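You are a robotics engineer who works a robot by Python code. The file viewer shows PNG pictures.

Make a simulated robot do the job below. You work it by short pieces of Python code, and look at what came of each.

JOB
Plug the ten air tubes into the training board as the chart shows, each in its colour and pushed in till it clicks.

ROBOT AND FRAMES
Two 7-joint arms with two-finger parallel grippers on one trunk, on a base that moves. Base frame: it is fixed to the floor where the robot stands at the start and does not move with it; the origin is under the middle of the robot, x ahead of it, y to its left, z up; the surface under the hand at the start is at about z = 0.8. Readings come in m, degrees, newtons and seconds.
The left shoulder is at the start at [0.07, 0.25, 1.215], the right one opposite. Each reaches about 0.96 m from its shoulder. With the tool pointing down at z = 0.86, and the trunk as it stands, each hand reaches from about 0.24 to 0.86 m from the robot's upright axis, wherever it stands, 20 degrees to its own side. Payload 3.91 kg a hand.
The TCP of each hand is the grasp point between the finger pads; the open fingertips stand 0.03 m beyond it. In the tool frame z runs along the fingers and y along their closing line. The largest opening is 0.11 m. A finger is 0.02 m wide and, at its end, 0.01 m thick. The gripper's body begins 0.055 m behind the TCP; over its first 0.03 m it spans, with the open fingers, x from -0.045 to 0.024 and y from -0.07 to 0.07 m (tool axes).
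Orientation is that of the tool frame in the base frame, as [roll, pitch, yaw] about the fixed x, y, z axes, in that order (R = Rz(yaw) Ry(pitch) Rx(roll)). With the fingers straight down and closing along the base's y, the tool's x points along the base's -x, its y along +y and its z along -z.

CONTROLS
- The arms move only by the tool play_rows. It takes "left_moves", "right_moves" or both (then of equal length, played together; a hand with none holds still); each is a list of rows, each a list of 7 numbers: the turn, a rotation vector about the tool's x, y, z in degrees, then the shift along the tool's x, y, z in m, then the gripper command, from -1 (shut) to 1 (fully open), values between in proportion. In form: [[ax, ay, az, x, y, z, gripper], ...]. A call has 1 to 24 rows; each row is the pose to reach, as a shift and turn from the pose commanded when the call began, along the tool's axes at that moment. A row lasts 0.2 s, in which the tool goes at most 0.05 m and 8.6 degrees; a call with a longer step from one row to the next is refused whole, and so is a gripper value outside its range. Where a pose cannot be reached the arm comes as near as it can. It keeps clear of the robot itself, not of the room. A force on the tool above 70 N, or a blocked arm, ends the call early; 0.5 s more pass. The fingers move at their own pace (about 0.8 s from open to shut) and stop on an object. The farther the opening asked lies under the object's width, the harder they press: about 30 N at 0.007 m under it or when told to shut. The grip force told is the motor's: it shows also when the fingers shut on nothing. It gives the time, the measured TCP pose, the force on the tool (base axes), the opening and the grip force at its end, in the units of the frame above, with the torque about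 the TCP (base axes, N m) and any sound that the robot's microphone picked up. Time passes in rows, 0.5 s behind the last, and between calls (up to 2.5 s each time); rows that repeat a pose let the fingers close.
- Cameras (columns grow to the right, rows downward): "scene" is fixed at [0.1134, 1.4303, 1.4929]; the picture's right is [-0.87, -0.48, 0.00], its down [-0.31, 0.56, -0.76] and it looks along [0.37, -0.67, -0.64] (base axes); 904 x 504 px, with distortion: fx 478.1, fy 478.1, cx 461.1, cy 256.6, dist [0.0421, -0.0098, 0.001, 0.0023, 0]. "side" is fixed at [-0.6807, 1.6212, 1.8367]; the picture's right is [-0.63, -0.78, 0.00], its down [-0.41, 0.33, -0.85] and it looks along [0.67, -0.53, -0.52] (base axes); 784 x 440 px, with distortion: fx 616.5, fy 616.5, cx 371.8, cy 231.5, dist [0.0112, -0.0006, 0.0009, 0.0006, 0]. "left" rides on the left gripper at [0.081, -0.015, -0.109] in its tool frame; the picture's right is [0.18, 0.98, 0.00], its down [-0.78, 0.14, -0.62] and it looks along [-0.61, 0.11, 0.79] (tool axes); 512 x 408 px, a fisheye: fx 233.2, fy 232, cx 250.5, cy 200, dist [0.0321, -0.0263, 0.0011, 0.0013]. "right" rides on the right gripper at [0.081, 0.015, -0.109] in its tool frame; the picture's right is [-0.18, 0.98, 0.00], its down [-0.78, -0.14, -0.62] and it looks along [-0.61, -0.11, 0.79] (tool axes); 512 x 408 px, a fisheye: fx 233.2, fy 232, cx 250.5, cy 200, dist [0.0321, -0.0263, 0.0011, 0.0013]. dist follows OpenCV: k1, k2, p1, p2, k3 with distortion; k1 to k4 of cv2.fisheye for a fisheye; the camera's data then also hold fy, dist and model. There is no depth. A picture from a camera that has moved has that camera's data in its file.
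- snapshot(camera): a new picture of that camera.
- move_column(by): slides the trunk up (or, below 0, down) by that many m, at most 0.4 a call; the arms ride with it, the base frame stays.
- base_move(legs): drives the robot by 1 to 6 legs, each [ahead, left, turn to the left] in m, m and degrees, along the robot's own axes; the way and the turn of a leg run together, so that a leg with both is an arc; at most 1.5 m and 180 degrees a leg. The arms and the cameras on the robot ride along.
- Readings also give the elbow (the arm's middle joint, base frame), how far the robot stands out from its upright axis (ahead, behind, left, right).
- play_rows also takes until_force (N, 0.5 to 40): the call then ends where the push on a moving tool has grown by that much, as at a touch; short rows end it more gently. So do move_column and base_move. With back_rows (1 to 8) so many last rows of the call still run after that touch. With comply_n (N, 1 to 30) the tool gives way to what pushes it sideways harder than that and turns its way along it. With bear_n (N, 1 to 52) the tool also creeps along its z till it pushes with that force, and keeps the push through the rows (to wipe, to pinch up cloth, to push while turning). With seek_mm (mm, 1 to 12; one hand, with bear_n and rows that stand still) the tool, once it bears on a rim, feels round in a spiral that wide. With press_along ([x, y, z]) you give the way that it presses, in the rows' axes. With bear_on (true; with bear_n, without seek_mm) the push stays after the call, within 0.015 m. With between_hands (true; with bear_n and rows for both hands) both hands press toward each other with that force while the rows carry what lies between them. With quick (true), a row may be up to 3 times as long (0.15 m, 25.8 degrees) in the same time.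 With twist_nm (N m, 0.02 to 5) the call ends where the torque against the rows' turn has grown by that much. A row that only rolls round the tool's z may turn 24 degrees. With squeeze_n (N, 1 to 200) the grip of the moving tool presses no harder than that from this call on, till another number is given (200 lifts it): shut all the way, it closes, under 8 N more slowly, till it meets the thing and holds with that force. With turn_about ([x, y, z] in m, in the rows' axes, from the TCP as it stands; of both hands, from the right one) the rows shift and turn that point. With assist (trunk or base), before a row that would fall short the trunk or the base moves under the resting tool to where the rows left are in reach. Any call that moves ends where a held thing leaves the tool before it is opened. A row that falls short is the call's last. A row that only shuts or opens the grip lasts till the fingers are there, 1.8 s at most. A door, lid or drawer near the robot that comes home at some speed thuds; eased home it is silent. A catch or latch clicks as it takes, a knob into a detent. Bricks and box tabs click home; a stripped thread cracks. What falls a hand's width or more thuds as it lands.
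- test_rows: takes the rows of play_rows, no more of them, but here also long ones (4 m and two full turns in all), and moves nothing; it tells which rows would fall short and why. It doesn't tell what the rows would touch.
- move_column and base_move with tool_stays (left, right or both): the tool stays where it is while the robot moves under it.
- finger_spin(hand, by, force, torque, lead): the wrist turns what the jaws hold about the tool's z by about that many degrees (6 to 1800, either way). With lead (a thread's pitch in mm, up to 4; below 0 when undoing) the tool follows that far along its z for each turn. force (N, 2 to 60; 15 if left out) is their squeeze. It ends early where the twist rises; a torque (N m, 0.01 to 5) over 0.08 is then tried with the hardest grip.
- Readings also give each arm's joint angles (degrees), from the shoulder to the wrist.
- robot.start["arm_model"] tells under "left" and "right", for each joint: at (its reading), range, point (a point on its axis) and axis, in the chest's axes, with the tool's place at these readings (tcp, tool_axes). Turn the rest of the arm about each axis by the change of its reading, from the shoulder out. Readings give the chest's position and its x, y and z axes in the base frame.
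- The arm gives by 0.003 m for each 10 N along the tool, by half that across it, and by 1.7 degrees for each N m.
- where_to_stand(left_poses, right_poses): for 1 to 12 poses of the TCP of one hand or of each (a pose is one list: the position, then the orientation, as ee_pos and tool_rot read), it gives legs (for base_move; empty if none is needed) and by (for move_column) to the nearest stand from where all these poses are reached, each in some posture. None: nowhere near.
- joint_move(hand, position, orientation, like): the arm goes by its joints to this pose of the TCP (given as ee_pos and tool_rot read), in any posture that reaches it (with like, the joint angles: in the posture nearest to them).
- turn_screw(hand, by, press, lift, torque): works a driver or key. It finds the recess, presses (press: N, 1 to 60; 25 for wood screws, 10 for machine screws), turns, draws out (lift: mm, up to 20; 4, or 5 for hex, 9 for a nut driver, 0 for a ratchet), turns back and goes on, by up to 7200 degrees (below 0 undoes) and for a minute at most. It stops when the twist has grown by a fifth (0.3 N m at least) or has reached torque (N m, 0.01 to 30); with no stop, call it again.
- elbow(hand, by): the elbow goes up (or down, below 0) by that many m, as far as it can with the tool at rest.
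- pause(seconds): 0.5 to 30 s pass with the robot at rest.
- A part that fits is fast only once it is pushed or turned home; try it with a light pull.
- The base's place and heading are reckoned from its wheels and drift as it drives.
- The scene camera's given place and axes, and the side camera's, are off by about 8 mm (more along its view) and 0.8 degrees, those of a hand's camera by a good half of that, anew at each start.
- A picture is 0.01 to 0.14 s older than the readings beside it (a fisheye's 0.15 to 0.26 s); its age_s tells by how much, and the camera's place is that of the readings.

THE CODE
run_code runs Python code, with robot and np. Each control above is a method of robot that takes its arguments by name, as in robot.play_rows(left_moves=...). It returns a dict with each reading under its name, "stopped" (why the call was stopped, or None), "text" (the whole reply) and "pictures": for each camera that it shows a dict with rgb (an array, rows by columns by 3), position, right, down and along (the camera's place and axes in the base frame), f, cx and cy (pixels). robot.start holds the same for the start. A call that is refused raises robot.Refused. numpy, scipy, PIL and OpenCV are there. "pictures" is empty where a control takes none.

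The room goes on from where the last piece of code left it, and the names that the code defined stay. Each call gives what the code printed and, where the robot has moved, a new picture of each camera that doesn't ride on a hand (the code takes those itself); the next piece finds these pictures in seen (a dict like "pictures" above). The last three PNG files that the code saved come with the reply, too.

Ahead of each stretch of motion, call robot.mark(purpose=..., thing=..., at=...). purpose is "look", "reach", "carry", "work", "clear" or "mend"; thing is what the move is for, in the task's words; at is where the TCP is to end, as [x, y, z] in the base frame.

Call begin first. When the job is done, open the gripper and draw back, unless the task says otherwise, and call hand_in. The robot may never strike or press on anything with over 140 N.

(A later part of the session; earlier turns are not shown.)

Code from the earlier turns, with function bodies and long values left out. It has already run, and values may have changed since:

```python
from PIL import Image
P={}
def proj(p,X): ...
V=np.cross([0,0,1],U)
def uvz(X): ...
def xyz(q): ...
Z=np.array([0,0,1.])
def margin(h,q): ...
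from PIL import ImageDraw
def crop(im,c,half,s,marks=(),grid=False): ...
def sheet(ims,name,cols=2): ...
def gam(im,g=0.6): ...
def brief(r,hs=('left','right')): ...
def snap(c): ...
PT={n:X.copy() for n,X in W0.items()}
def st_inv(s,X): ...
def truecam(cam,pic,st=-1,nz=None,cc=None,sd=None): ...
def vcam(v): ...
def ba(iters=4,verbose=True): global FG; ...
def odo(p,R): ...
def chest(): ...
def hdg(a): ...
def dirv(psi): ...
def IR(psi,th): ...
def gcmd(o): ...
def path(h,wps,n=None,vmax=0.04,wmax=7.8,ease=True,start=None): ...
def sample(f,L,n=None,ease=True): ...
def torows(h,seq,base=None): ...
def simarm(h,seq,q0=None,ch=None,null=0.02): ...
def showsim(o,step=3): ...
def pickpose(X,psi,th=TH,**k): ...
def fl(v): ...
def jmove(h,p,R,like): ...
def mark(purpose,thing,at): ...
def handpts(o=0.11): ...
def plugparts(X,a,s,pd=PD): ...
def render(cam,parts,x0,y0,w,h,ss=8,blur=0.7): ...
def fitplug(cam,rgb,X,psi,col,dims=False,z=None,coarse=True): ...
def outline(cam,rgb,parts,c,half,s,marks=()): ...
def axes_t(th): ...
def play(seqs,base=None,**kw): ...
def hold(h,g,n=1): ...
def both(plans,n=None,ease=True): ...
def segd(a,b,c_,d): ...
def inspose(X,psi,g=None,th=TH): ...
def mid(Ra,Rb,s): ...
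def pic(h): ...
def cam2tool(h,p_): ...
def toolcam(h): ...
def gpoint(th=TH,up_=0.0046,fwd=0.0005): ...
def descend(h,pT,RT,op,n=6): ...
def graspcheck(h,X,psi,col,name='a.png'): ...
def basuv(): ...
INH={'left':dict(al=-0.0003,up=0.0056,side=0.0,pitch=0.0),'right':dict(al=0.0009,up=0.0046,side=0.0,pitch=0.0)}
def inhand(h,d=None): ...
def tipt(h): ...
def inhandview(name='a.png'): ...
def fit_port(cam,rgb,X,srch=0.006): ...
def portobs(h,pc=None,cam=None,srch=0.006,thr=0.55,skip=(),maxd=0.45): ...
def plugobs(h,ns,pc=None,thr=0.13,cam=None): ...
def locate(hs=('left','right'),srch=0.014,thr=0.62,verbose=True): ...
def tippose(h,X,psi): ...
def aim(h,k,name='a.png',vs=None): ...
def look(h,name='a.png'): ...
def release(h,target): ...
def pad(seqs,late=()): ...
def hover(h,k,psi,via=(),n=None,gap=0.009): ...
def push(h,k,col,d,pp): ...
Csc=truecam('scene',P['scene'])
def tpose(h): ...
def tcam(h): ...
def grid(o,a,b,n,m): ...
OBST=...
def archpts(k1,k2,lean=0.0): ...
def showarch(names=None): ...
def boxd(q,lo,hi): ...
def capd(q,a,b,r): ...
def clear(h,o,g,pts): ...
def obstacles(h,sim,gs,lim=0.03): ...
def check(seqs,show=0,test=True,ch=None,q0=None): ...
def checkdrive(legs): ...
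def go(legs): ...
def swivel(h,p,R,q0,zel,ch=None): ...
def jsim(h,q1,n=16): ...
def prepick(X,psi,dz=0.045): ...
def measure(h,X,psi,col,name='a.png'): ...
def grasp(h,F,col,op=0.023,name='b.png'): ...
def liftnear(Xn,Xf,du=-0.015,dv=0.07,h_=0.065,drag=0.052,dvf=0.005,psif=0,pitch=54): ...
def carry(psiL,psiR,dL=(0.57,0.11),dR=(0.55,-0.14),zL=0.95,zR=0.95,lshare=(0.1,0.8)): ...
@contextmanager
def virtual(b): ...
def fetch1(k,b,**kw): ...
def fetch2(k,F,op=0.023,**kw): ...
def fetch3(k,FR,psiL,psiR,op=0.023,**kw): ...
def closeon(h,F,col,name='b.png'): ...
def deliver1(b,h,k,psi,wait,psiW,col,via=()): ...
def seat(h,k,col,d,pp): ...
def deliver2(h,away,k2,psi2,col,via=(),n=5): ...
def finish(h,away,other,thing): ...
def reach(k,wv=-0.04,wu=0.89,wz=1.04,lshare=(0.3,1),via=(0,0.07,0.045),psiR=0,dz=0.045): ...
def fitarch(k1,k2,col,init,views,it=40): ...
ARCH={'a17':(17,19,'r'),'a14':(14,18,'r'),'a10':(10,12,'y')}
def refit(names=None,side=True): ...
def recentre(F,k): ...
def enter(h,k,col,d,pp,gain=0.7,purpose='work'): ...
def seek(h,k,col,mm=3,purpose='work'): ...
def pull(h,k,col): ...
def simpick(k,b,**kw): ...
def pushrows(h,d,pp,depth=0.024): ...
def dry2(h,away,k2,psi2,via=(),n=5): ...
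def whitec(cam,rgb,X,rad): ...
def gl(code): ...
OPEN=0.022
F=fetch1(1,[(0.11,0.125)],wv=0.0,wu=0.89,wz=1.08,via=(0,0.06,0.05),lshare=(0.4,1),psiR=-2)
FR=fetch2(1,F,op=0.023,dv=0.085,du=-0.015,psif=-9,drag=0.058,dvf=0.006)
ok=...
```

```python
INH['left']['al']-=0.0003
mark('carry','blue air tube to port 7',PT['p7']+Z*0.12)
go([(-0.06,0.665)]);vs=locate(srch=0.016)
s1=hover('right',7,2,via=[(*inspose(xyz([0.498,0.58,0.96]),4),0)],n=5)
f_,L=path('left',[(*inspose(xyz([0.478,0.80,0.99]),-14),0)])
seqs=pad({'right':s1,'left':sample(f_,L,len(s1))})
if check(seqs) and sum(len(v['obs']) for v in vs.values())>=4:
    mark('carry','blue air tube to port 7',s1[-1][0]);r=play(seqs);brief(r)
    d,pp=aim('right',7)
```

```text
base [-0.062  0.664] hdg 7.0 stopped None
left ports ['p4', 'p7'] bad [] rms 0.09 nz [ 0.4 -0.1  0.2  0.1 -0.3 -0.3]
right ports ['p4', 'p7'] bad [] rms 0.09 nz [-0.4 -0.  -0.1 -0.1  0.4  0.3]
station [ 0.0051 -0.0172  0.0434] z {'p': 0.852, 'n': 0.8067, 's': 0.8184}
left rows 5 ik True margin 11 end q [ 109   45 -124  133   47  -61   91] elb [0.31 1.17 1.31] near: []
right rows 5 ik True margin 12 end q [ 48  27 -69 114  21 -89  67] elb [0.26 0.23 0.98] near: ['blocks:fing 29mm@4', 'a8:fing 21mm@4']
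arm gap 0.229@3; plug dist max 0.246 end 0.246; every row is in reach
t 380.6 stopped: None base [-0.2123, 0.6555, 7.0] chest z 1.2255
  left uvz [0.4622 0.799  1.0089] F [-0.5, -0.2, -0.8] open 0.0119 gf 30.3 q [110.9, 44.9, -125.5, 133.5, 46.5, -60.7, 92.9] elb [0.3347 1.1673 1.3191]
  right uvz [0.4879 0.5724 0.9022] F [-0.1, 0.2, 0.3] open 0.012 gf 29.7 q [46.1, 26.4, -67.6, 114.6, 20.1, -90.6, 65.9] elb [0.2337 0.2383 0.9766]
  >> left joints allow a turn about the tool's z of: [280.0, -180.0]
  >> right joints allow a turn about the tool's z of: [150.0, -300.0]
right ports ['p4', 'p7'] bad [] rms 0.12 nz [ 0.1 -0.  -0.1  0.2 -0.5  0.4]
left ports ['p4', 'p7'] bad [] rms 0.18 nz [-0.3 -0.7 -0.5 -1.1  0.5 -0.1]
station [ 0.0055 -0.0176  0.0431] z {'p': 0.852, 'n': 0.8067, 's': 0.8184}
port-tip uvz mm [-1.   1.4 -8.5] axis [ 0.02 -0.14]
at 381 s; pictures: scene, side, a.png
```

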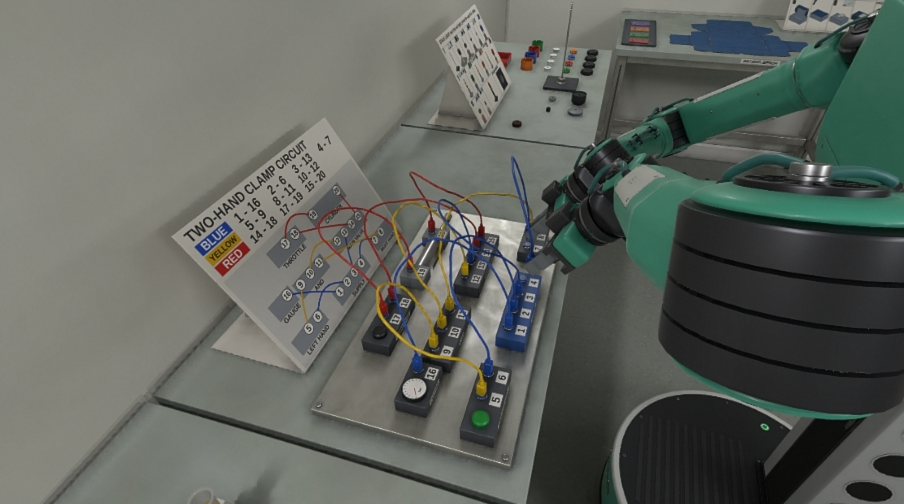

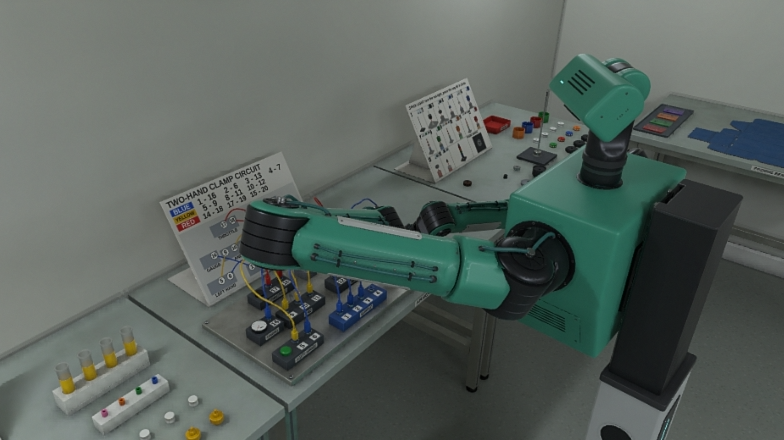

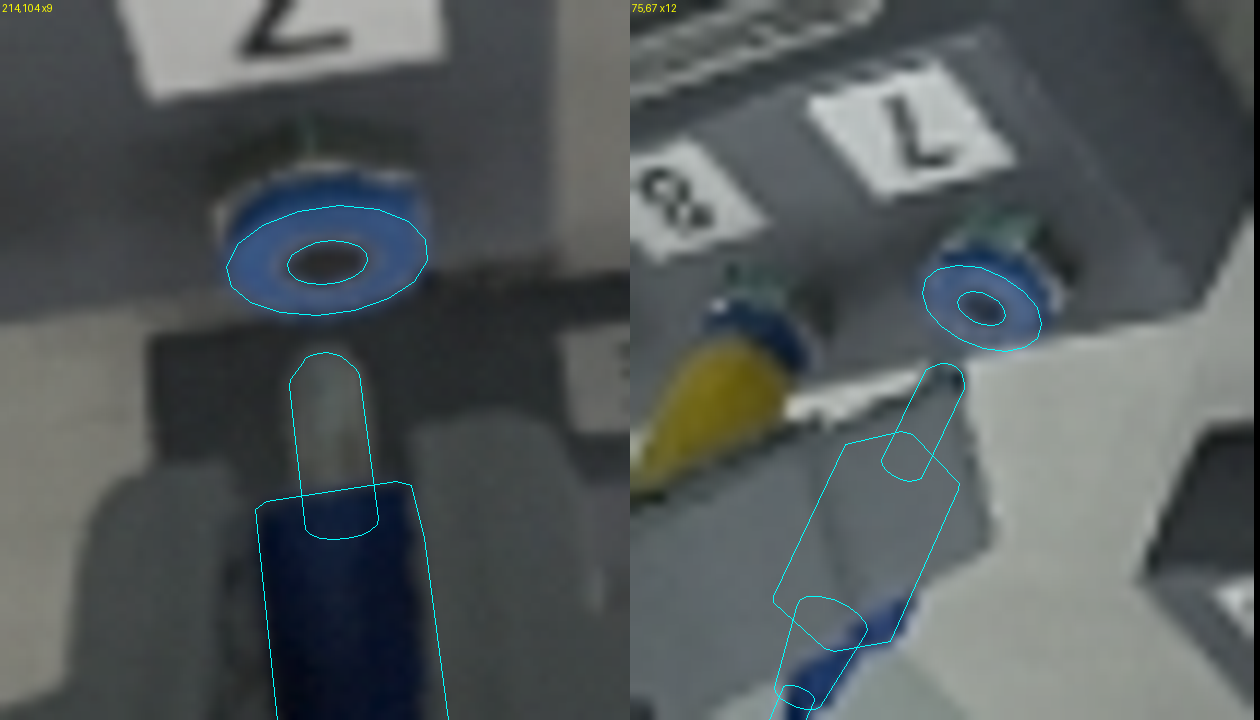

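```python
ok=seat('right',7,'blue',d,pp)
if ok:
    dry2('right',inspose(xyz([0.46,0.47,1.01]),14),4,-5,via=[(*inspose(xyz([0.48,0.705,0.955]),-8),0)],n=6)
```

```text
t 382.5 stopped: None base [-0.2123, 0.6555, 7.0] chest z 1.2263
  right uvz [0.485  0.5748 0.8805] F [-1.9, -1.3, 19.3] open 0.012 gf 29.8 q [44.0, 26.6, -68.7, 113.2, 16.7, -87.5, 66.4] elb [0.2209 0.2388 0.9666]
  >> right joints allow a turn about the tool's z of: [150.0, -300.0]
  >> heard: snap
went down 21.7 mm, gap was 8.5
pull: F [-2.3, -0.1, 0.6] went up 0.3 mm []
pull: F [-3.0, 0.4, -3.3] went up 0.4 mm []
port 7 holds True
left rows 8 ik True margin 11 end q [  90   23 -118  116   39  -72  108] elb [0.4  1.03 1.21] near: ['blocks:fing 29mm@7', 'a3:fing 22mm@7']
right rows 8 ik True margin 10 end q [ 52  48 -55 134  45 -89  53] elb [0.21 0.11 1.06] near: ['blocks:fing 7mm@0', 'a8:fing 16mm@0']
arm gap 0.172@4; plug dist max 0.257 end 0.253; every row is in reach
at 384 s; pictures: scene, side, b.png
```

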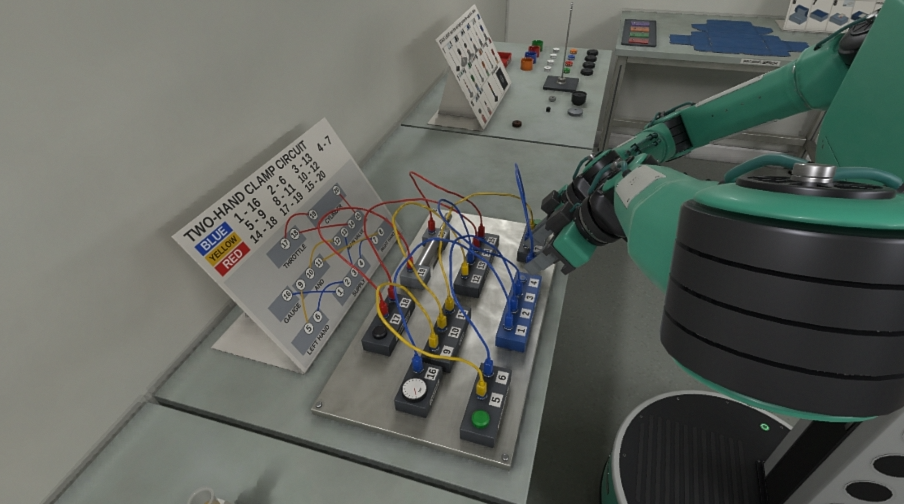

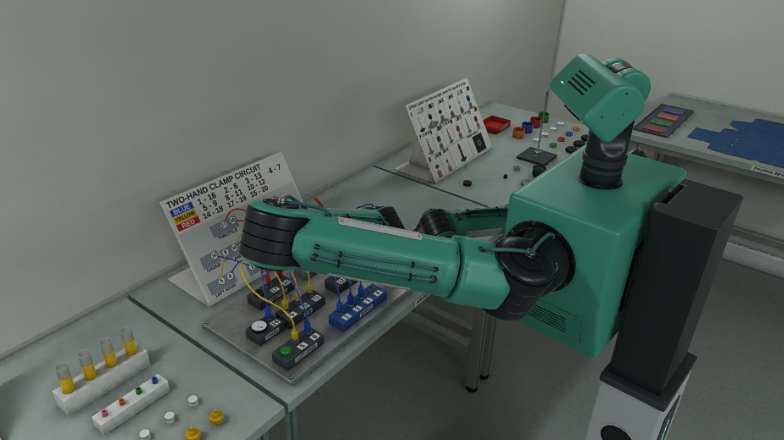

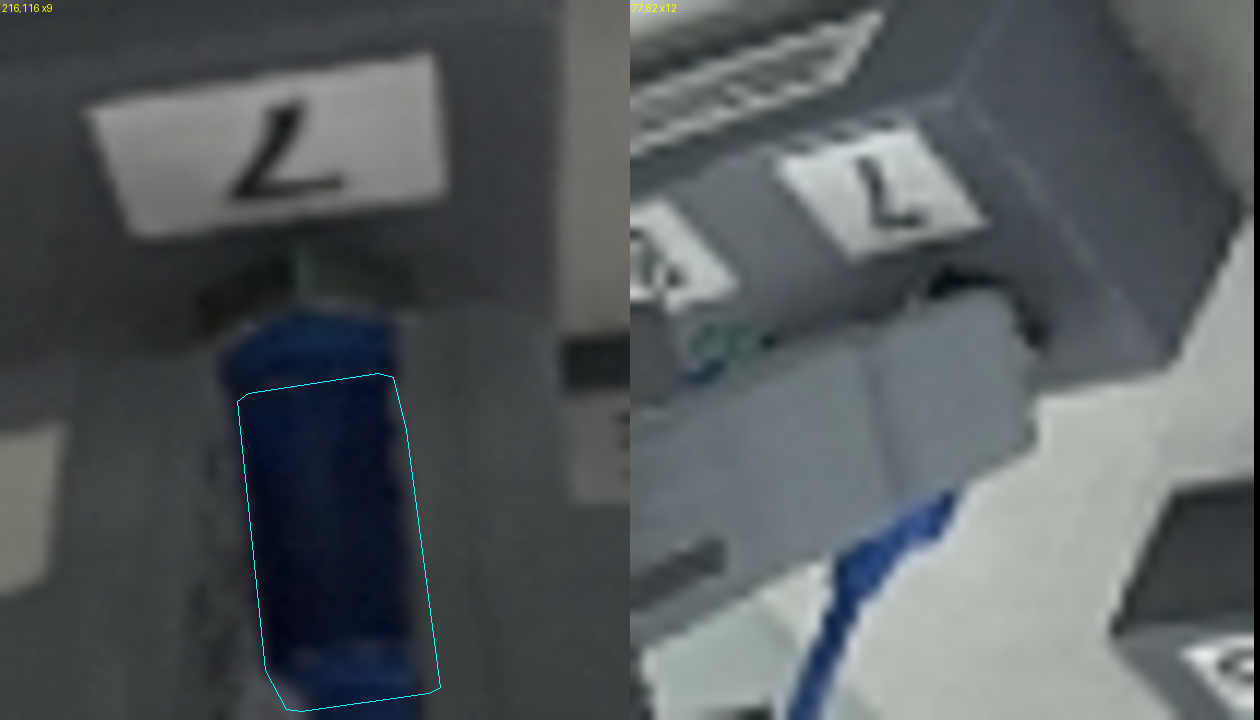

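```python
s1=release('right',inspose(xyz([0.46,0.455,1.01]),14))
s2=hover('left',4,-5,via=[(*inspose(xyz([0.482,0.705,0.955]),-8),0)],n=6)
s2=hold('left',0.0,3)+s2
seqs=pad({'right':s1,'left':s2})
if check(seqs):
    mark('carry','blue air tube to port 4',s2[-1][0]);r=play(seqs);brief(r)
    d,pp=aim('left',4)
```

```text
left rows 9 ik True margin 11 end q [  89   24 -117  116   39  -73  107] elb [0.4  1.03 1.21] near: ['blocks:fing 29mm@8', 'a3:fing 22mm@8']
right rows 9 ik True margin 10 end q [ 52  51 -55 134  46 -87  52] elb [0.19 0.1  1.07] near: ['blocks:fing 7mm@0', 'a8:fing 16mm@0']
arm gap 0.191@5; plug dist max 0.266 end 0.266; every row is in reach
t 386.5 stopped: None base [-0.2123, 0.6555, 7.0] chest z 1.226
  left uvz [0.4821 0.6816 0.9027] F [-0.2, 0.2, -0.2] open 0.0119 gf 30.1 q [94.5, 20.7, -123.0, 116.3, 39.7, -69.1, 112.3] elb [0.4197 1.0143 1.2454]
  right uvz [0.4256 0.447  1.0345] F [0.8, -0.6, 0.6] open 0.0217 gf 0.1 q [50.4, 50.4, -52.1, 135.0, 45.7, -88.8, 52.0] elb [0.1681 0.1097 1.0649]
  >> left joints allow a turn about the tool's z of: [310.0, -150.0]
  >> right joints allow a turn about the tool's z of: [160.0, -240.0]
left ports ['p4'] bad [] rms 0.22 nz [ 0.1 -0.9 -0.2 -2.  -0.2 -0. ]
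right ports ['p4'] bad [] rms 0.04 nz [ 0.2  0.  -0.1 -0.  -0.2 -0.1]
station [ 0.0057 -0.0184  0.0431] z {'p': 0.852, 'n': 0.8067, 's': 0.8185}
port-tip uvz mm [-0.4  1.7 -9.7] axis [0.19 0.06]
at 386 s; pictures: scene, side, a.png
```

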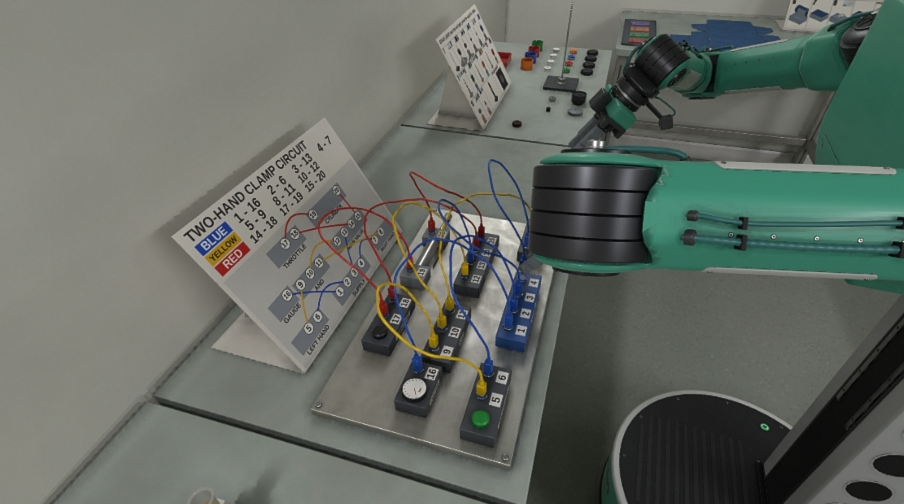

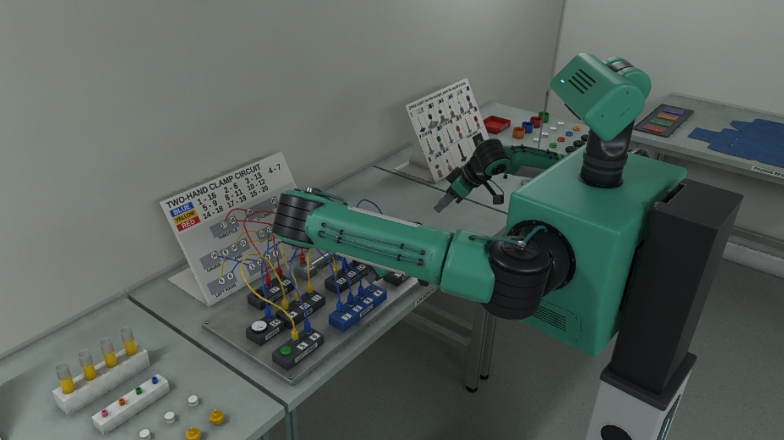

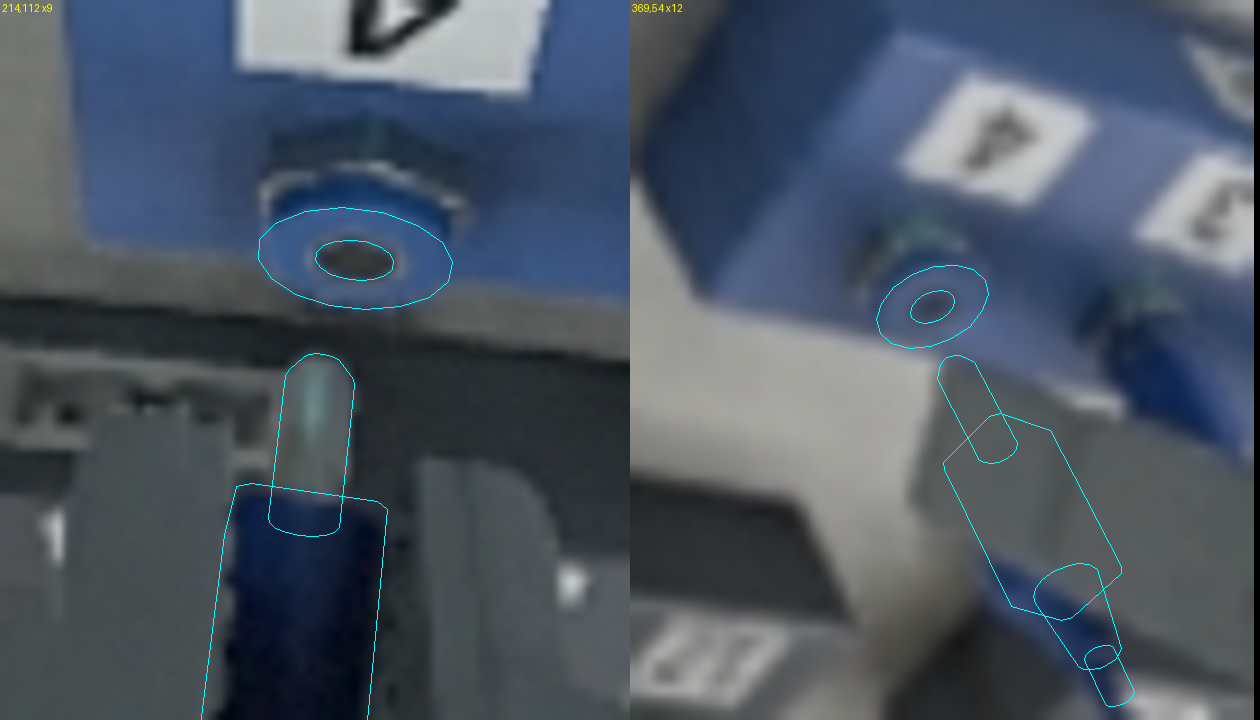

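```python
du=uvz(d);d2=xyz([du[0],du[1]*1.1,du[2]])
ok=seat('left',4,'blue',d2,pp)
```

```text
t 388.4 stopped: None base [-0.2123, 0.6556, 7.0] chest z 1.226
  left uvz [0.4799 0.6826 0.8802] F [-3.4, 2.9, 28.1] open 0.0119 gf 30.2 q [91.6, 20.1, -124.2, 114.7, 35.6, -69.1, 113.9] elb [0.4211 1.0066 1.2247]
  >> left joints allow a turn about the tool's z of: [310.0, -150.0]
  >> heard: snap
went down 22.5 mm, gap was 9.7
pull: F [-0.7, -1.1, -7.3] went up 0.3 mm []
port 4 holds True
at 389 s; pictures: scene, side, b.png
```

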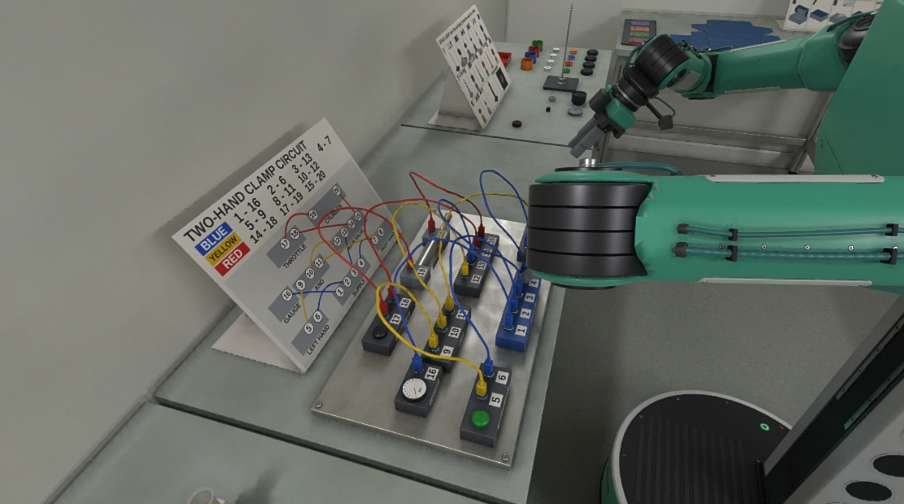

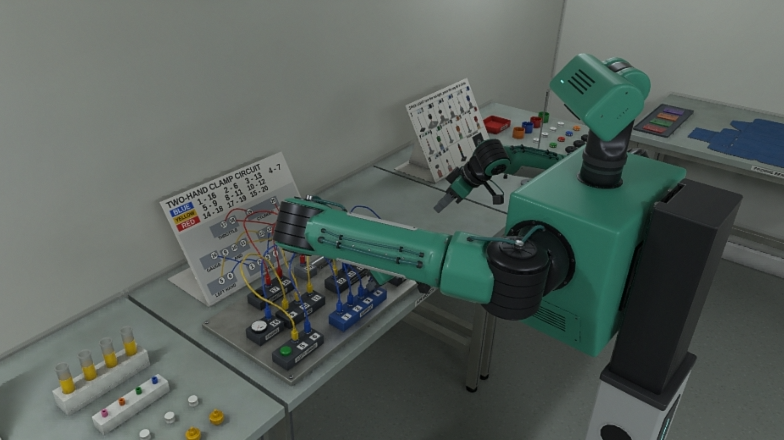

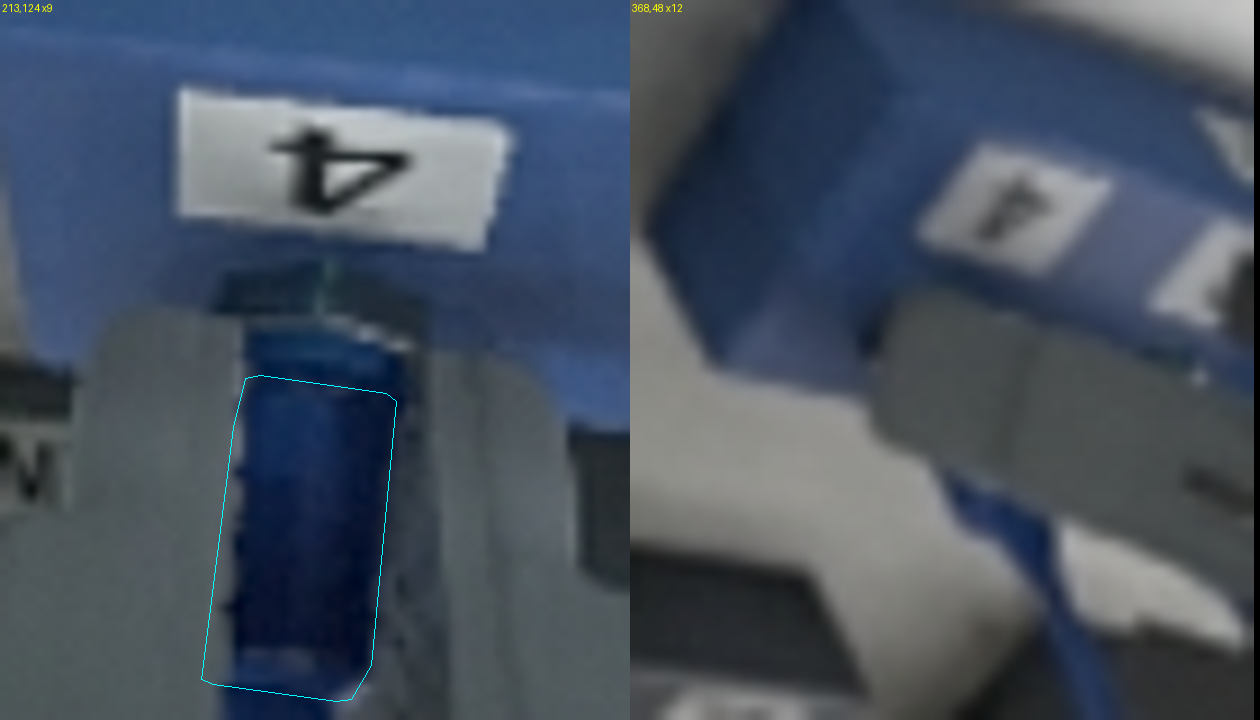

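```python
OBST['a4']=archpts(4,7,30);ARCH['a4']=(4,7,'b')
s1=release('left',inspose(xyz([0.43,0.86,1.08]),-8,th=18))
n_=len(s1);gs=[OPEN if i<5 else OPEN+(0.10-OPEN)*min(1,(i-4)/max(1,n_-6)) for i in range(n_)]
s1=[(p_,R_,g_) for (p_,R_,_),g_ in zip(s1,gs)]
f_,L=path('right',[(*inspose(xyz([0.43,0.47,1.08]),14,th=22),0.10)])
seqs={'left':s1,'right':sample(f_,L,n_)}
if check(seqs):
    mark('clear','blue air tube in ports 4 and 7',s1[-1][0]);r=play(seqs);brief(r)
    crop(gam(snap('scene'),.8),(450,300),(160,170),5).save('a.png')
    for h,nm in(('left','b.png'),('right','c.png')):Image.fromarray(gam(pic(h),.8)).rotate(180).resize((1536,1224),Image.BICUBIC).save(nm)
```

```text
left rows 11 ik True margin 10 end q [ 115   58 -108  133   86  -77   70] elb [0.25 1.22 1.32] near: ['blocks:fing 6mm@0', 'a3:fing 16mm@0', 'a2:body 28mm@0', 'a4:fing 0mm@0']
right rows 11 ik True margin 10 end q [  69   45  -56  131   70 -103   58] elb [0.26 0.12 1.13] near: []
arm gap 0.252@1; plug dist max 0.390 end 0.390; every row is in reach
t 392.2 stopped: None base [-0.2123, 0.6555, 7.0] chest z 1.2249
  left uvz [0.4193 0.8611 1.1069] F [1.1, -0.1, 0.4] open 0.1002 gf 0.1 q [124.2, 55.9, -116.6, 134.4, 86.9, -72.8, 72.2] elb [0.2645 1.2243 1.3531]
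  right uvz [0.4045 0.4685 1.1007] F [-0.3, -0.1, 0.3] open 0.0999 gf 0.0 q [69.4, 45.3, -56.7, 131.7, 70.1, -102.7, 58.7] elb [0.2297 0.13   1.1343]
  >> left joints allow a turn about the tool's z of: [240.0, -100.0]
  >> right joints allow a turn about the tool's z of: [120.0, -230.0]
at 392 s; pictures: scene, side, a.png, b.png, c.png
```

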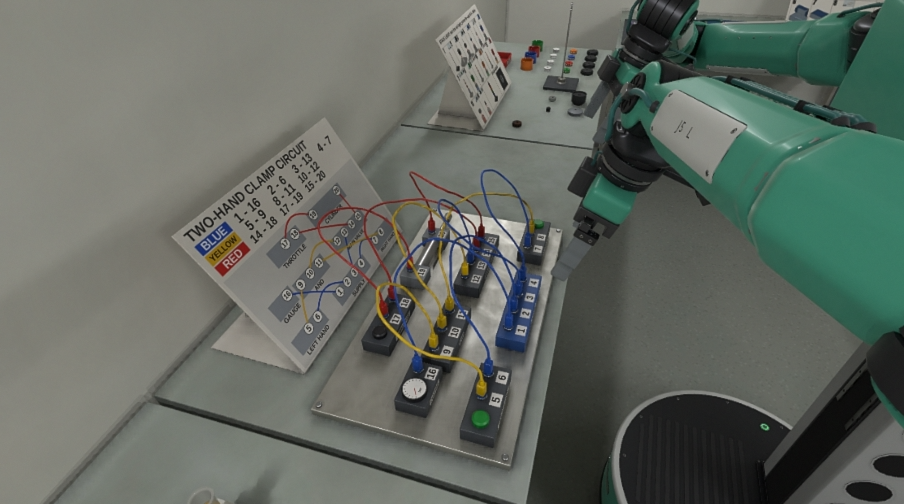

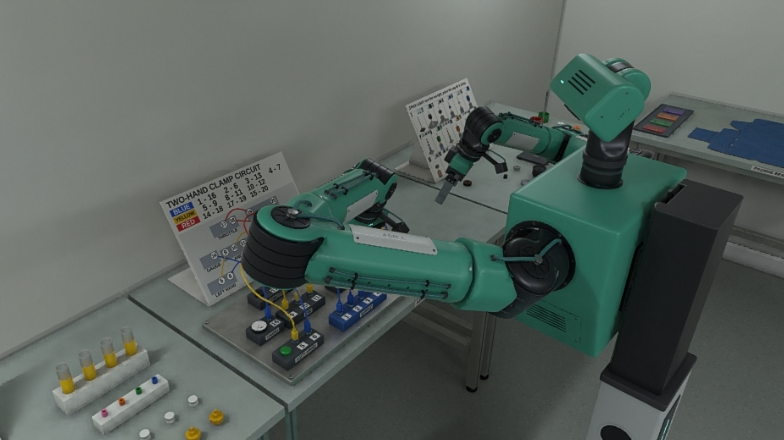

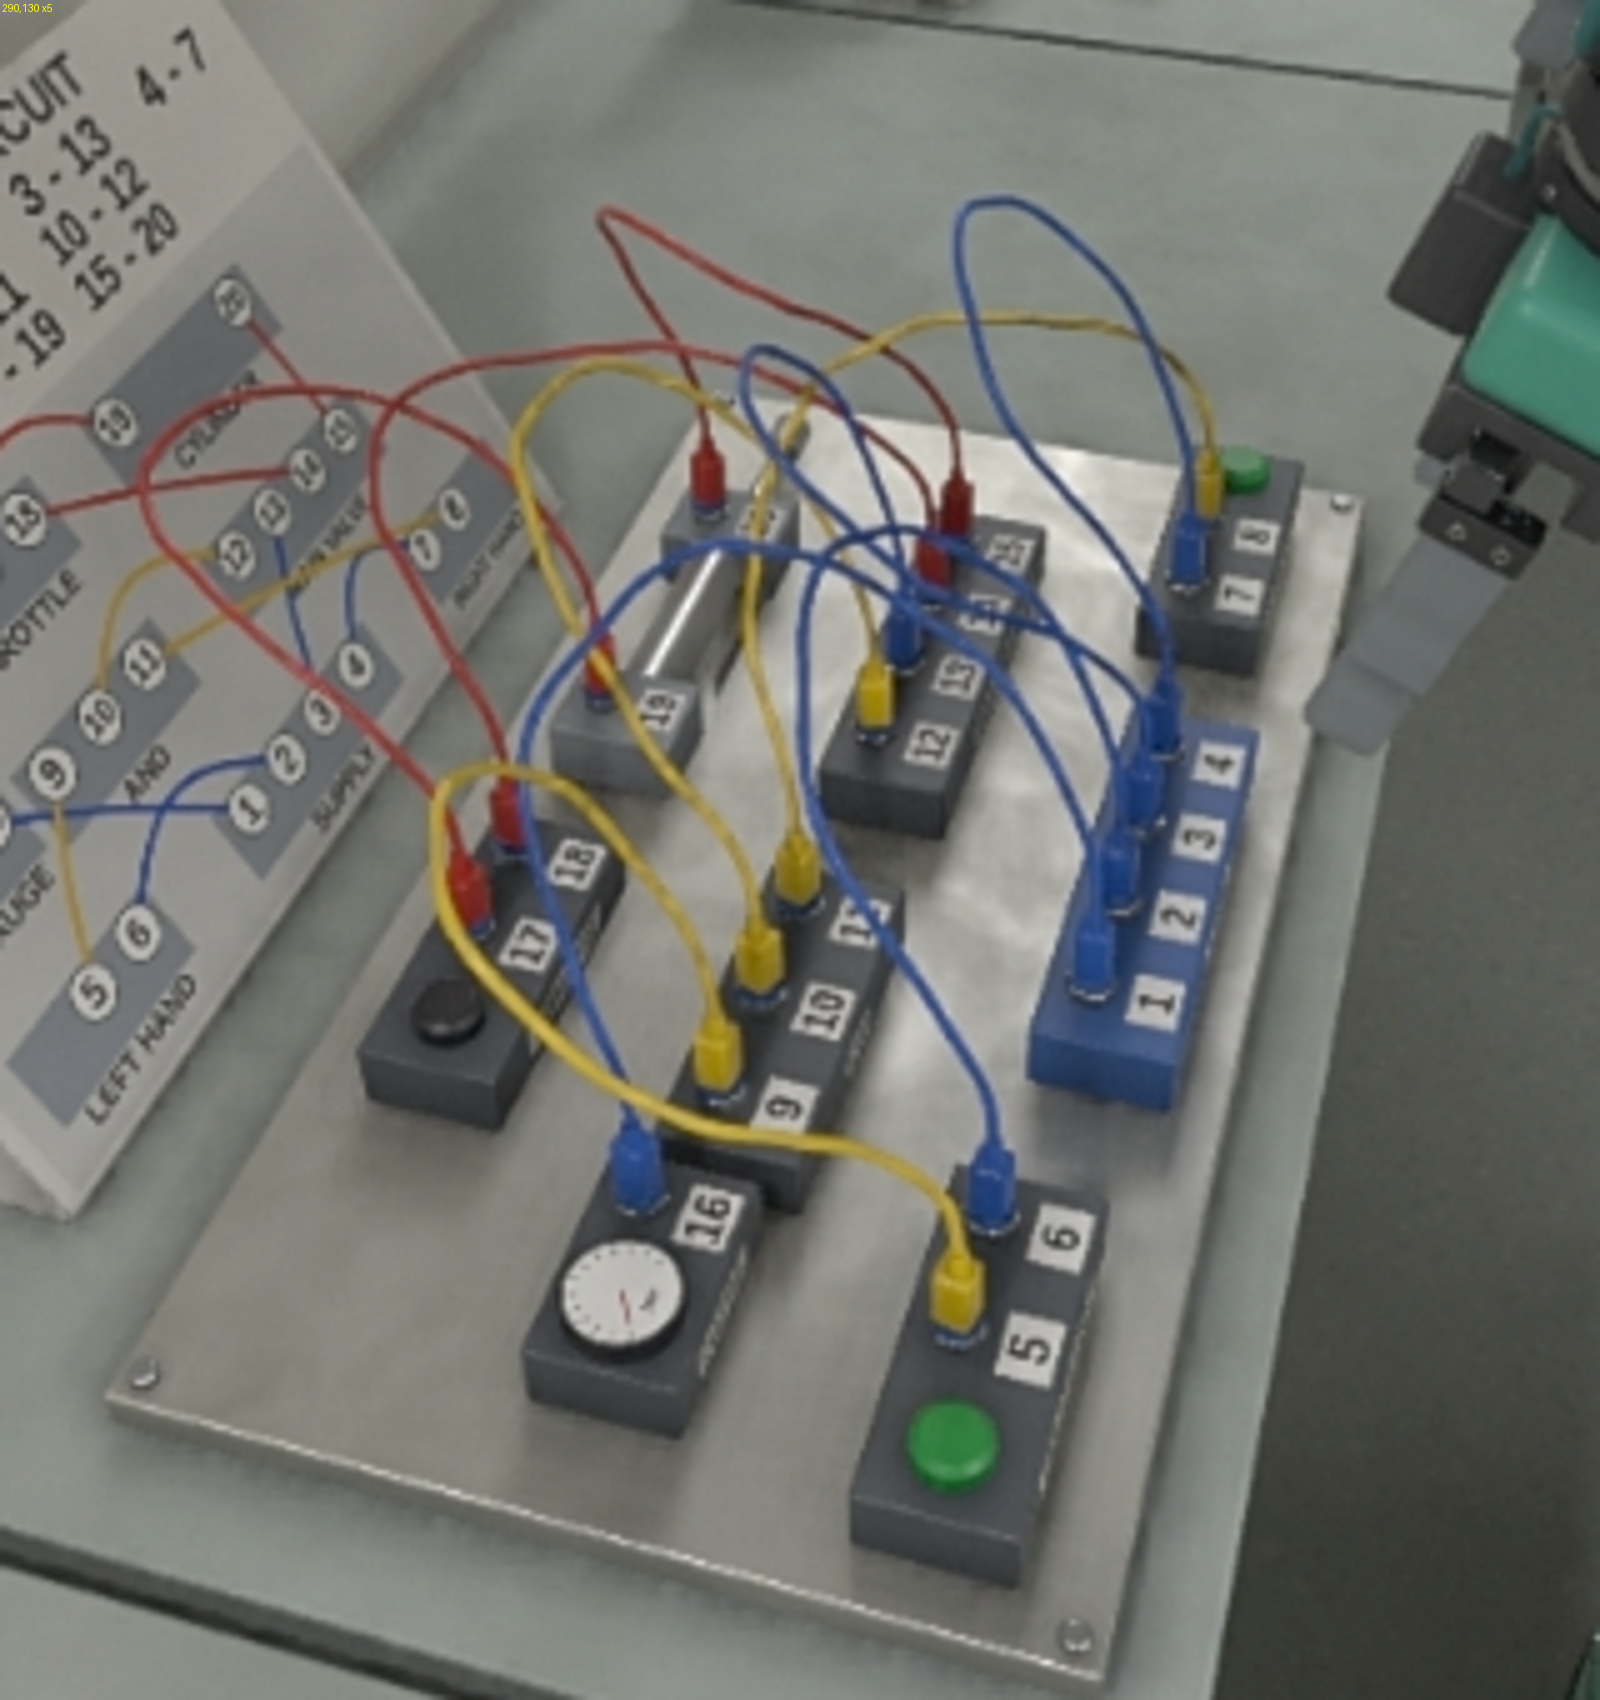

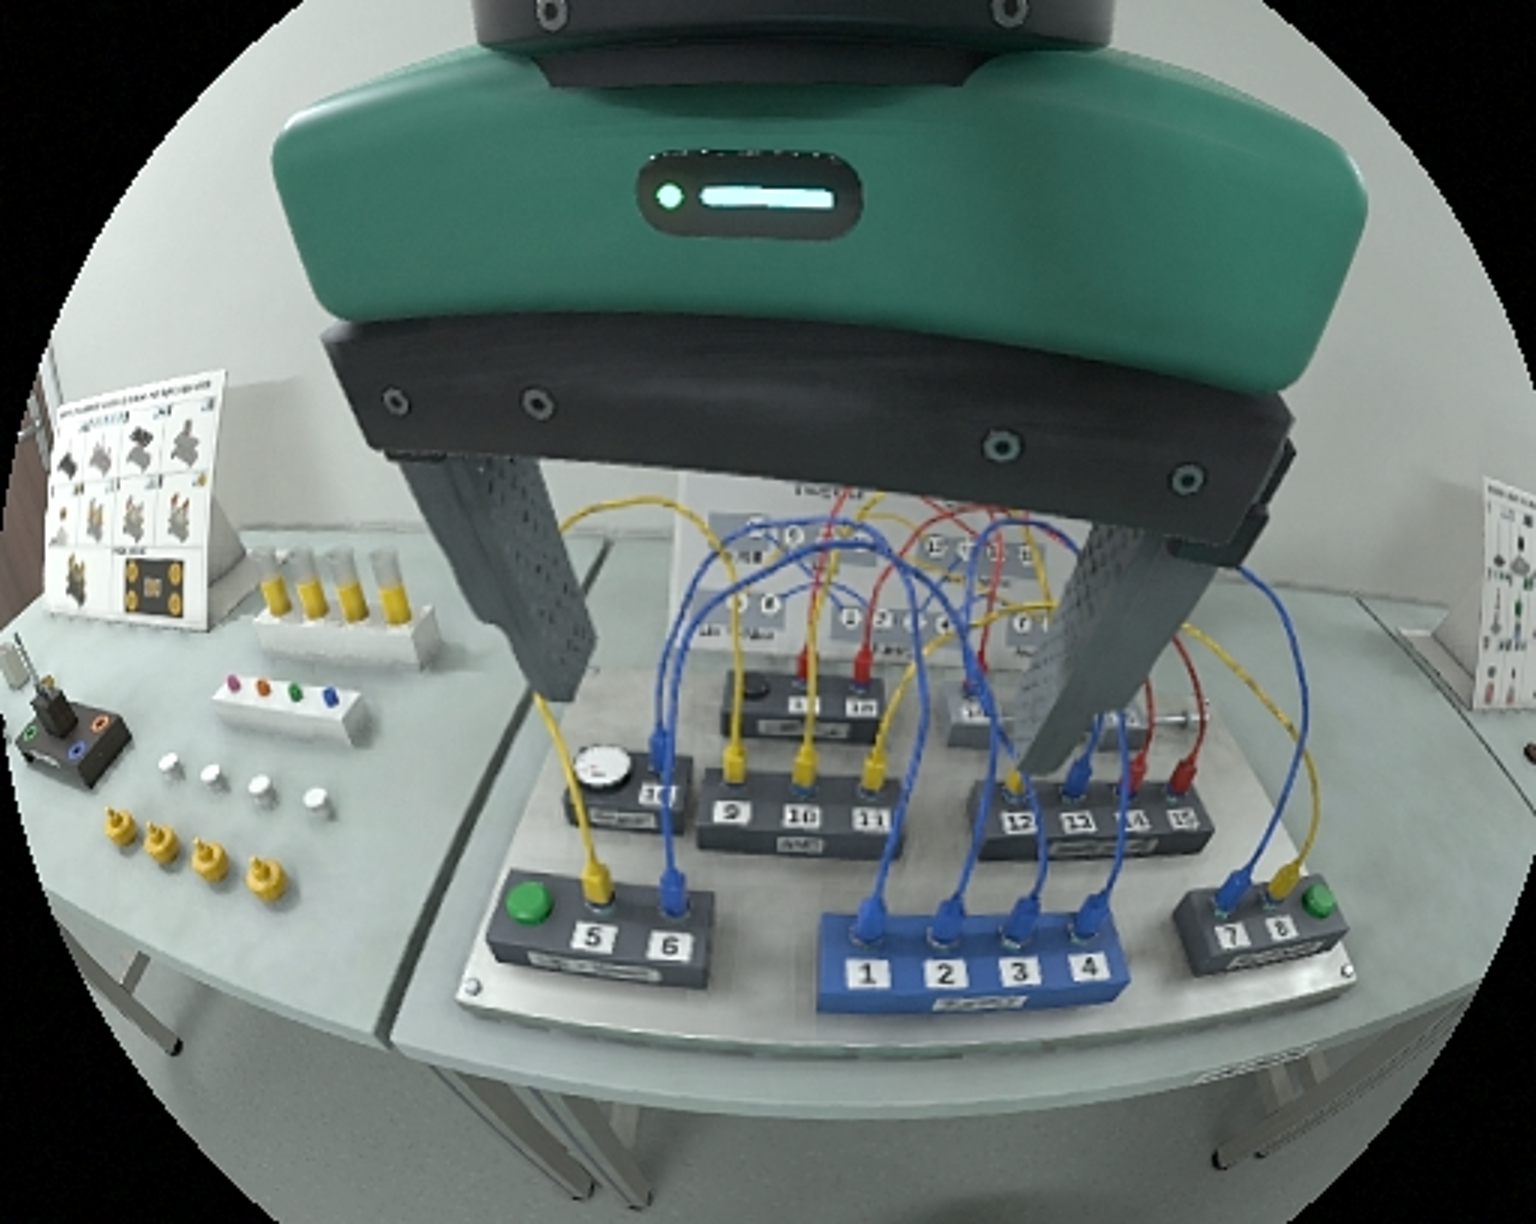

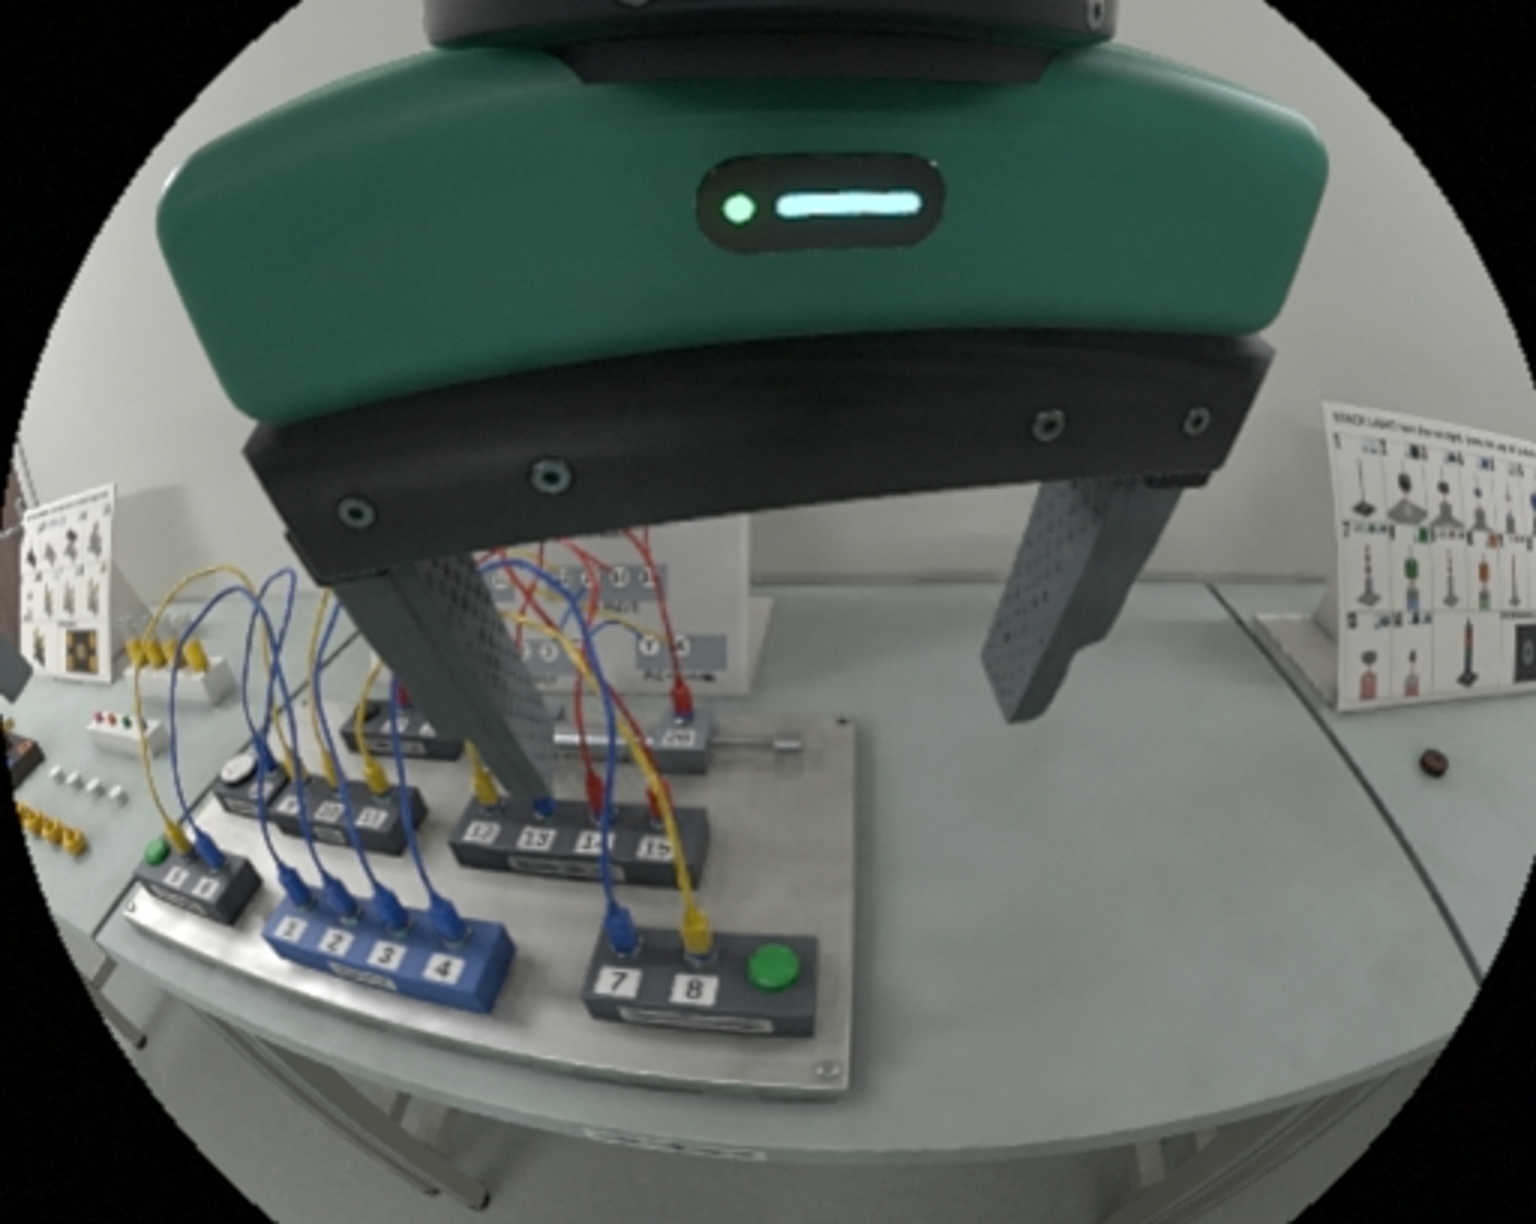

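```python
sc_=snap('scene')['rgb'];ims_=[]
for k in range(1,21):
    X_=PT['p%d'%k]+Z*0.0105;parts_=plugparts(X_,-Z,V)[:3]
    a_=outline(Csc,gam(sc_,.75),[parts_[0]],proj(Csc,X_)[0],(11,15),12)
    ImageDraw.Draw(a_).text((4,20),'port %d'%k,fill=(255,255,255));ims_.append(a_)
sheet(ims_,'a.png',5)
ims_=[]
for k in range(1,21):
    h='right' if k in(4,7,8,12,20) else 'left';c_=tcam(h)
    X_=PT['p%d'%k]+Z*0.0105;parts_=plugparts(X_,-Z,V)
    a_=outline(c_,gam(pic(h),.75),[parts_[0]],proj(c_,X_)[0],(13,17),10).rotate(180)
    ImageDraw.Draw(a_).text((4,20),'port %d'%k,fill=(255,255,255));ims_.append(a_)
sheet(ims_,'b.png',5)
sd_=snap('side')['rgb']
sheet([crop(P['scene']['rgb'],(520,70),(110,70),4),crop(sc_,(520,70),(110,70),4),crop(P['scene']['rgb'],(280,240),(110,125),4).crop((0,0,880,560)),crop(sc_,(280,240),(110,125),4).crop((0,0,880,560)),crop(P['side']['rgb'],(140,380),(110,60),4),crop(sd_,(140,380),(110,60),4)],'c.png',2)
```

```text
at 392 s; pictures: a.png, b.png, c.png
```

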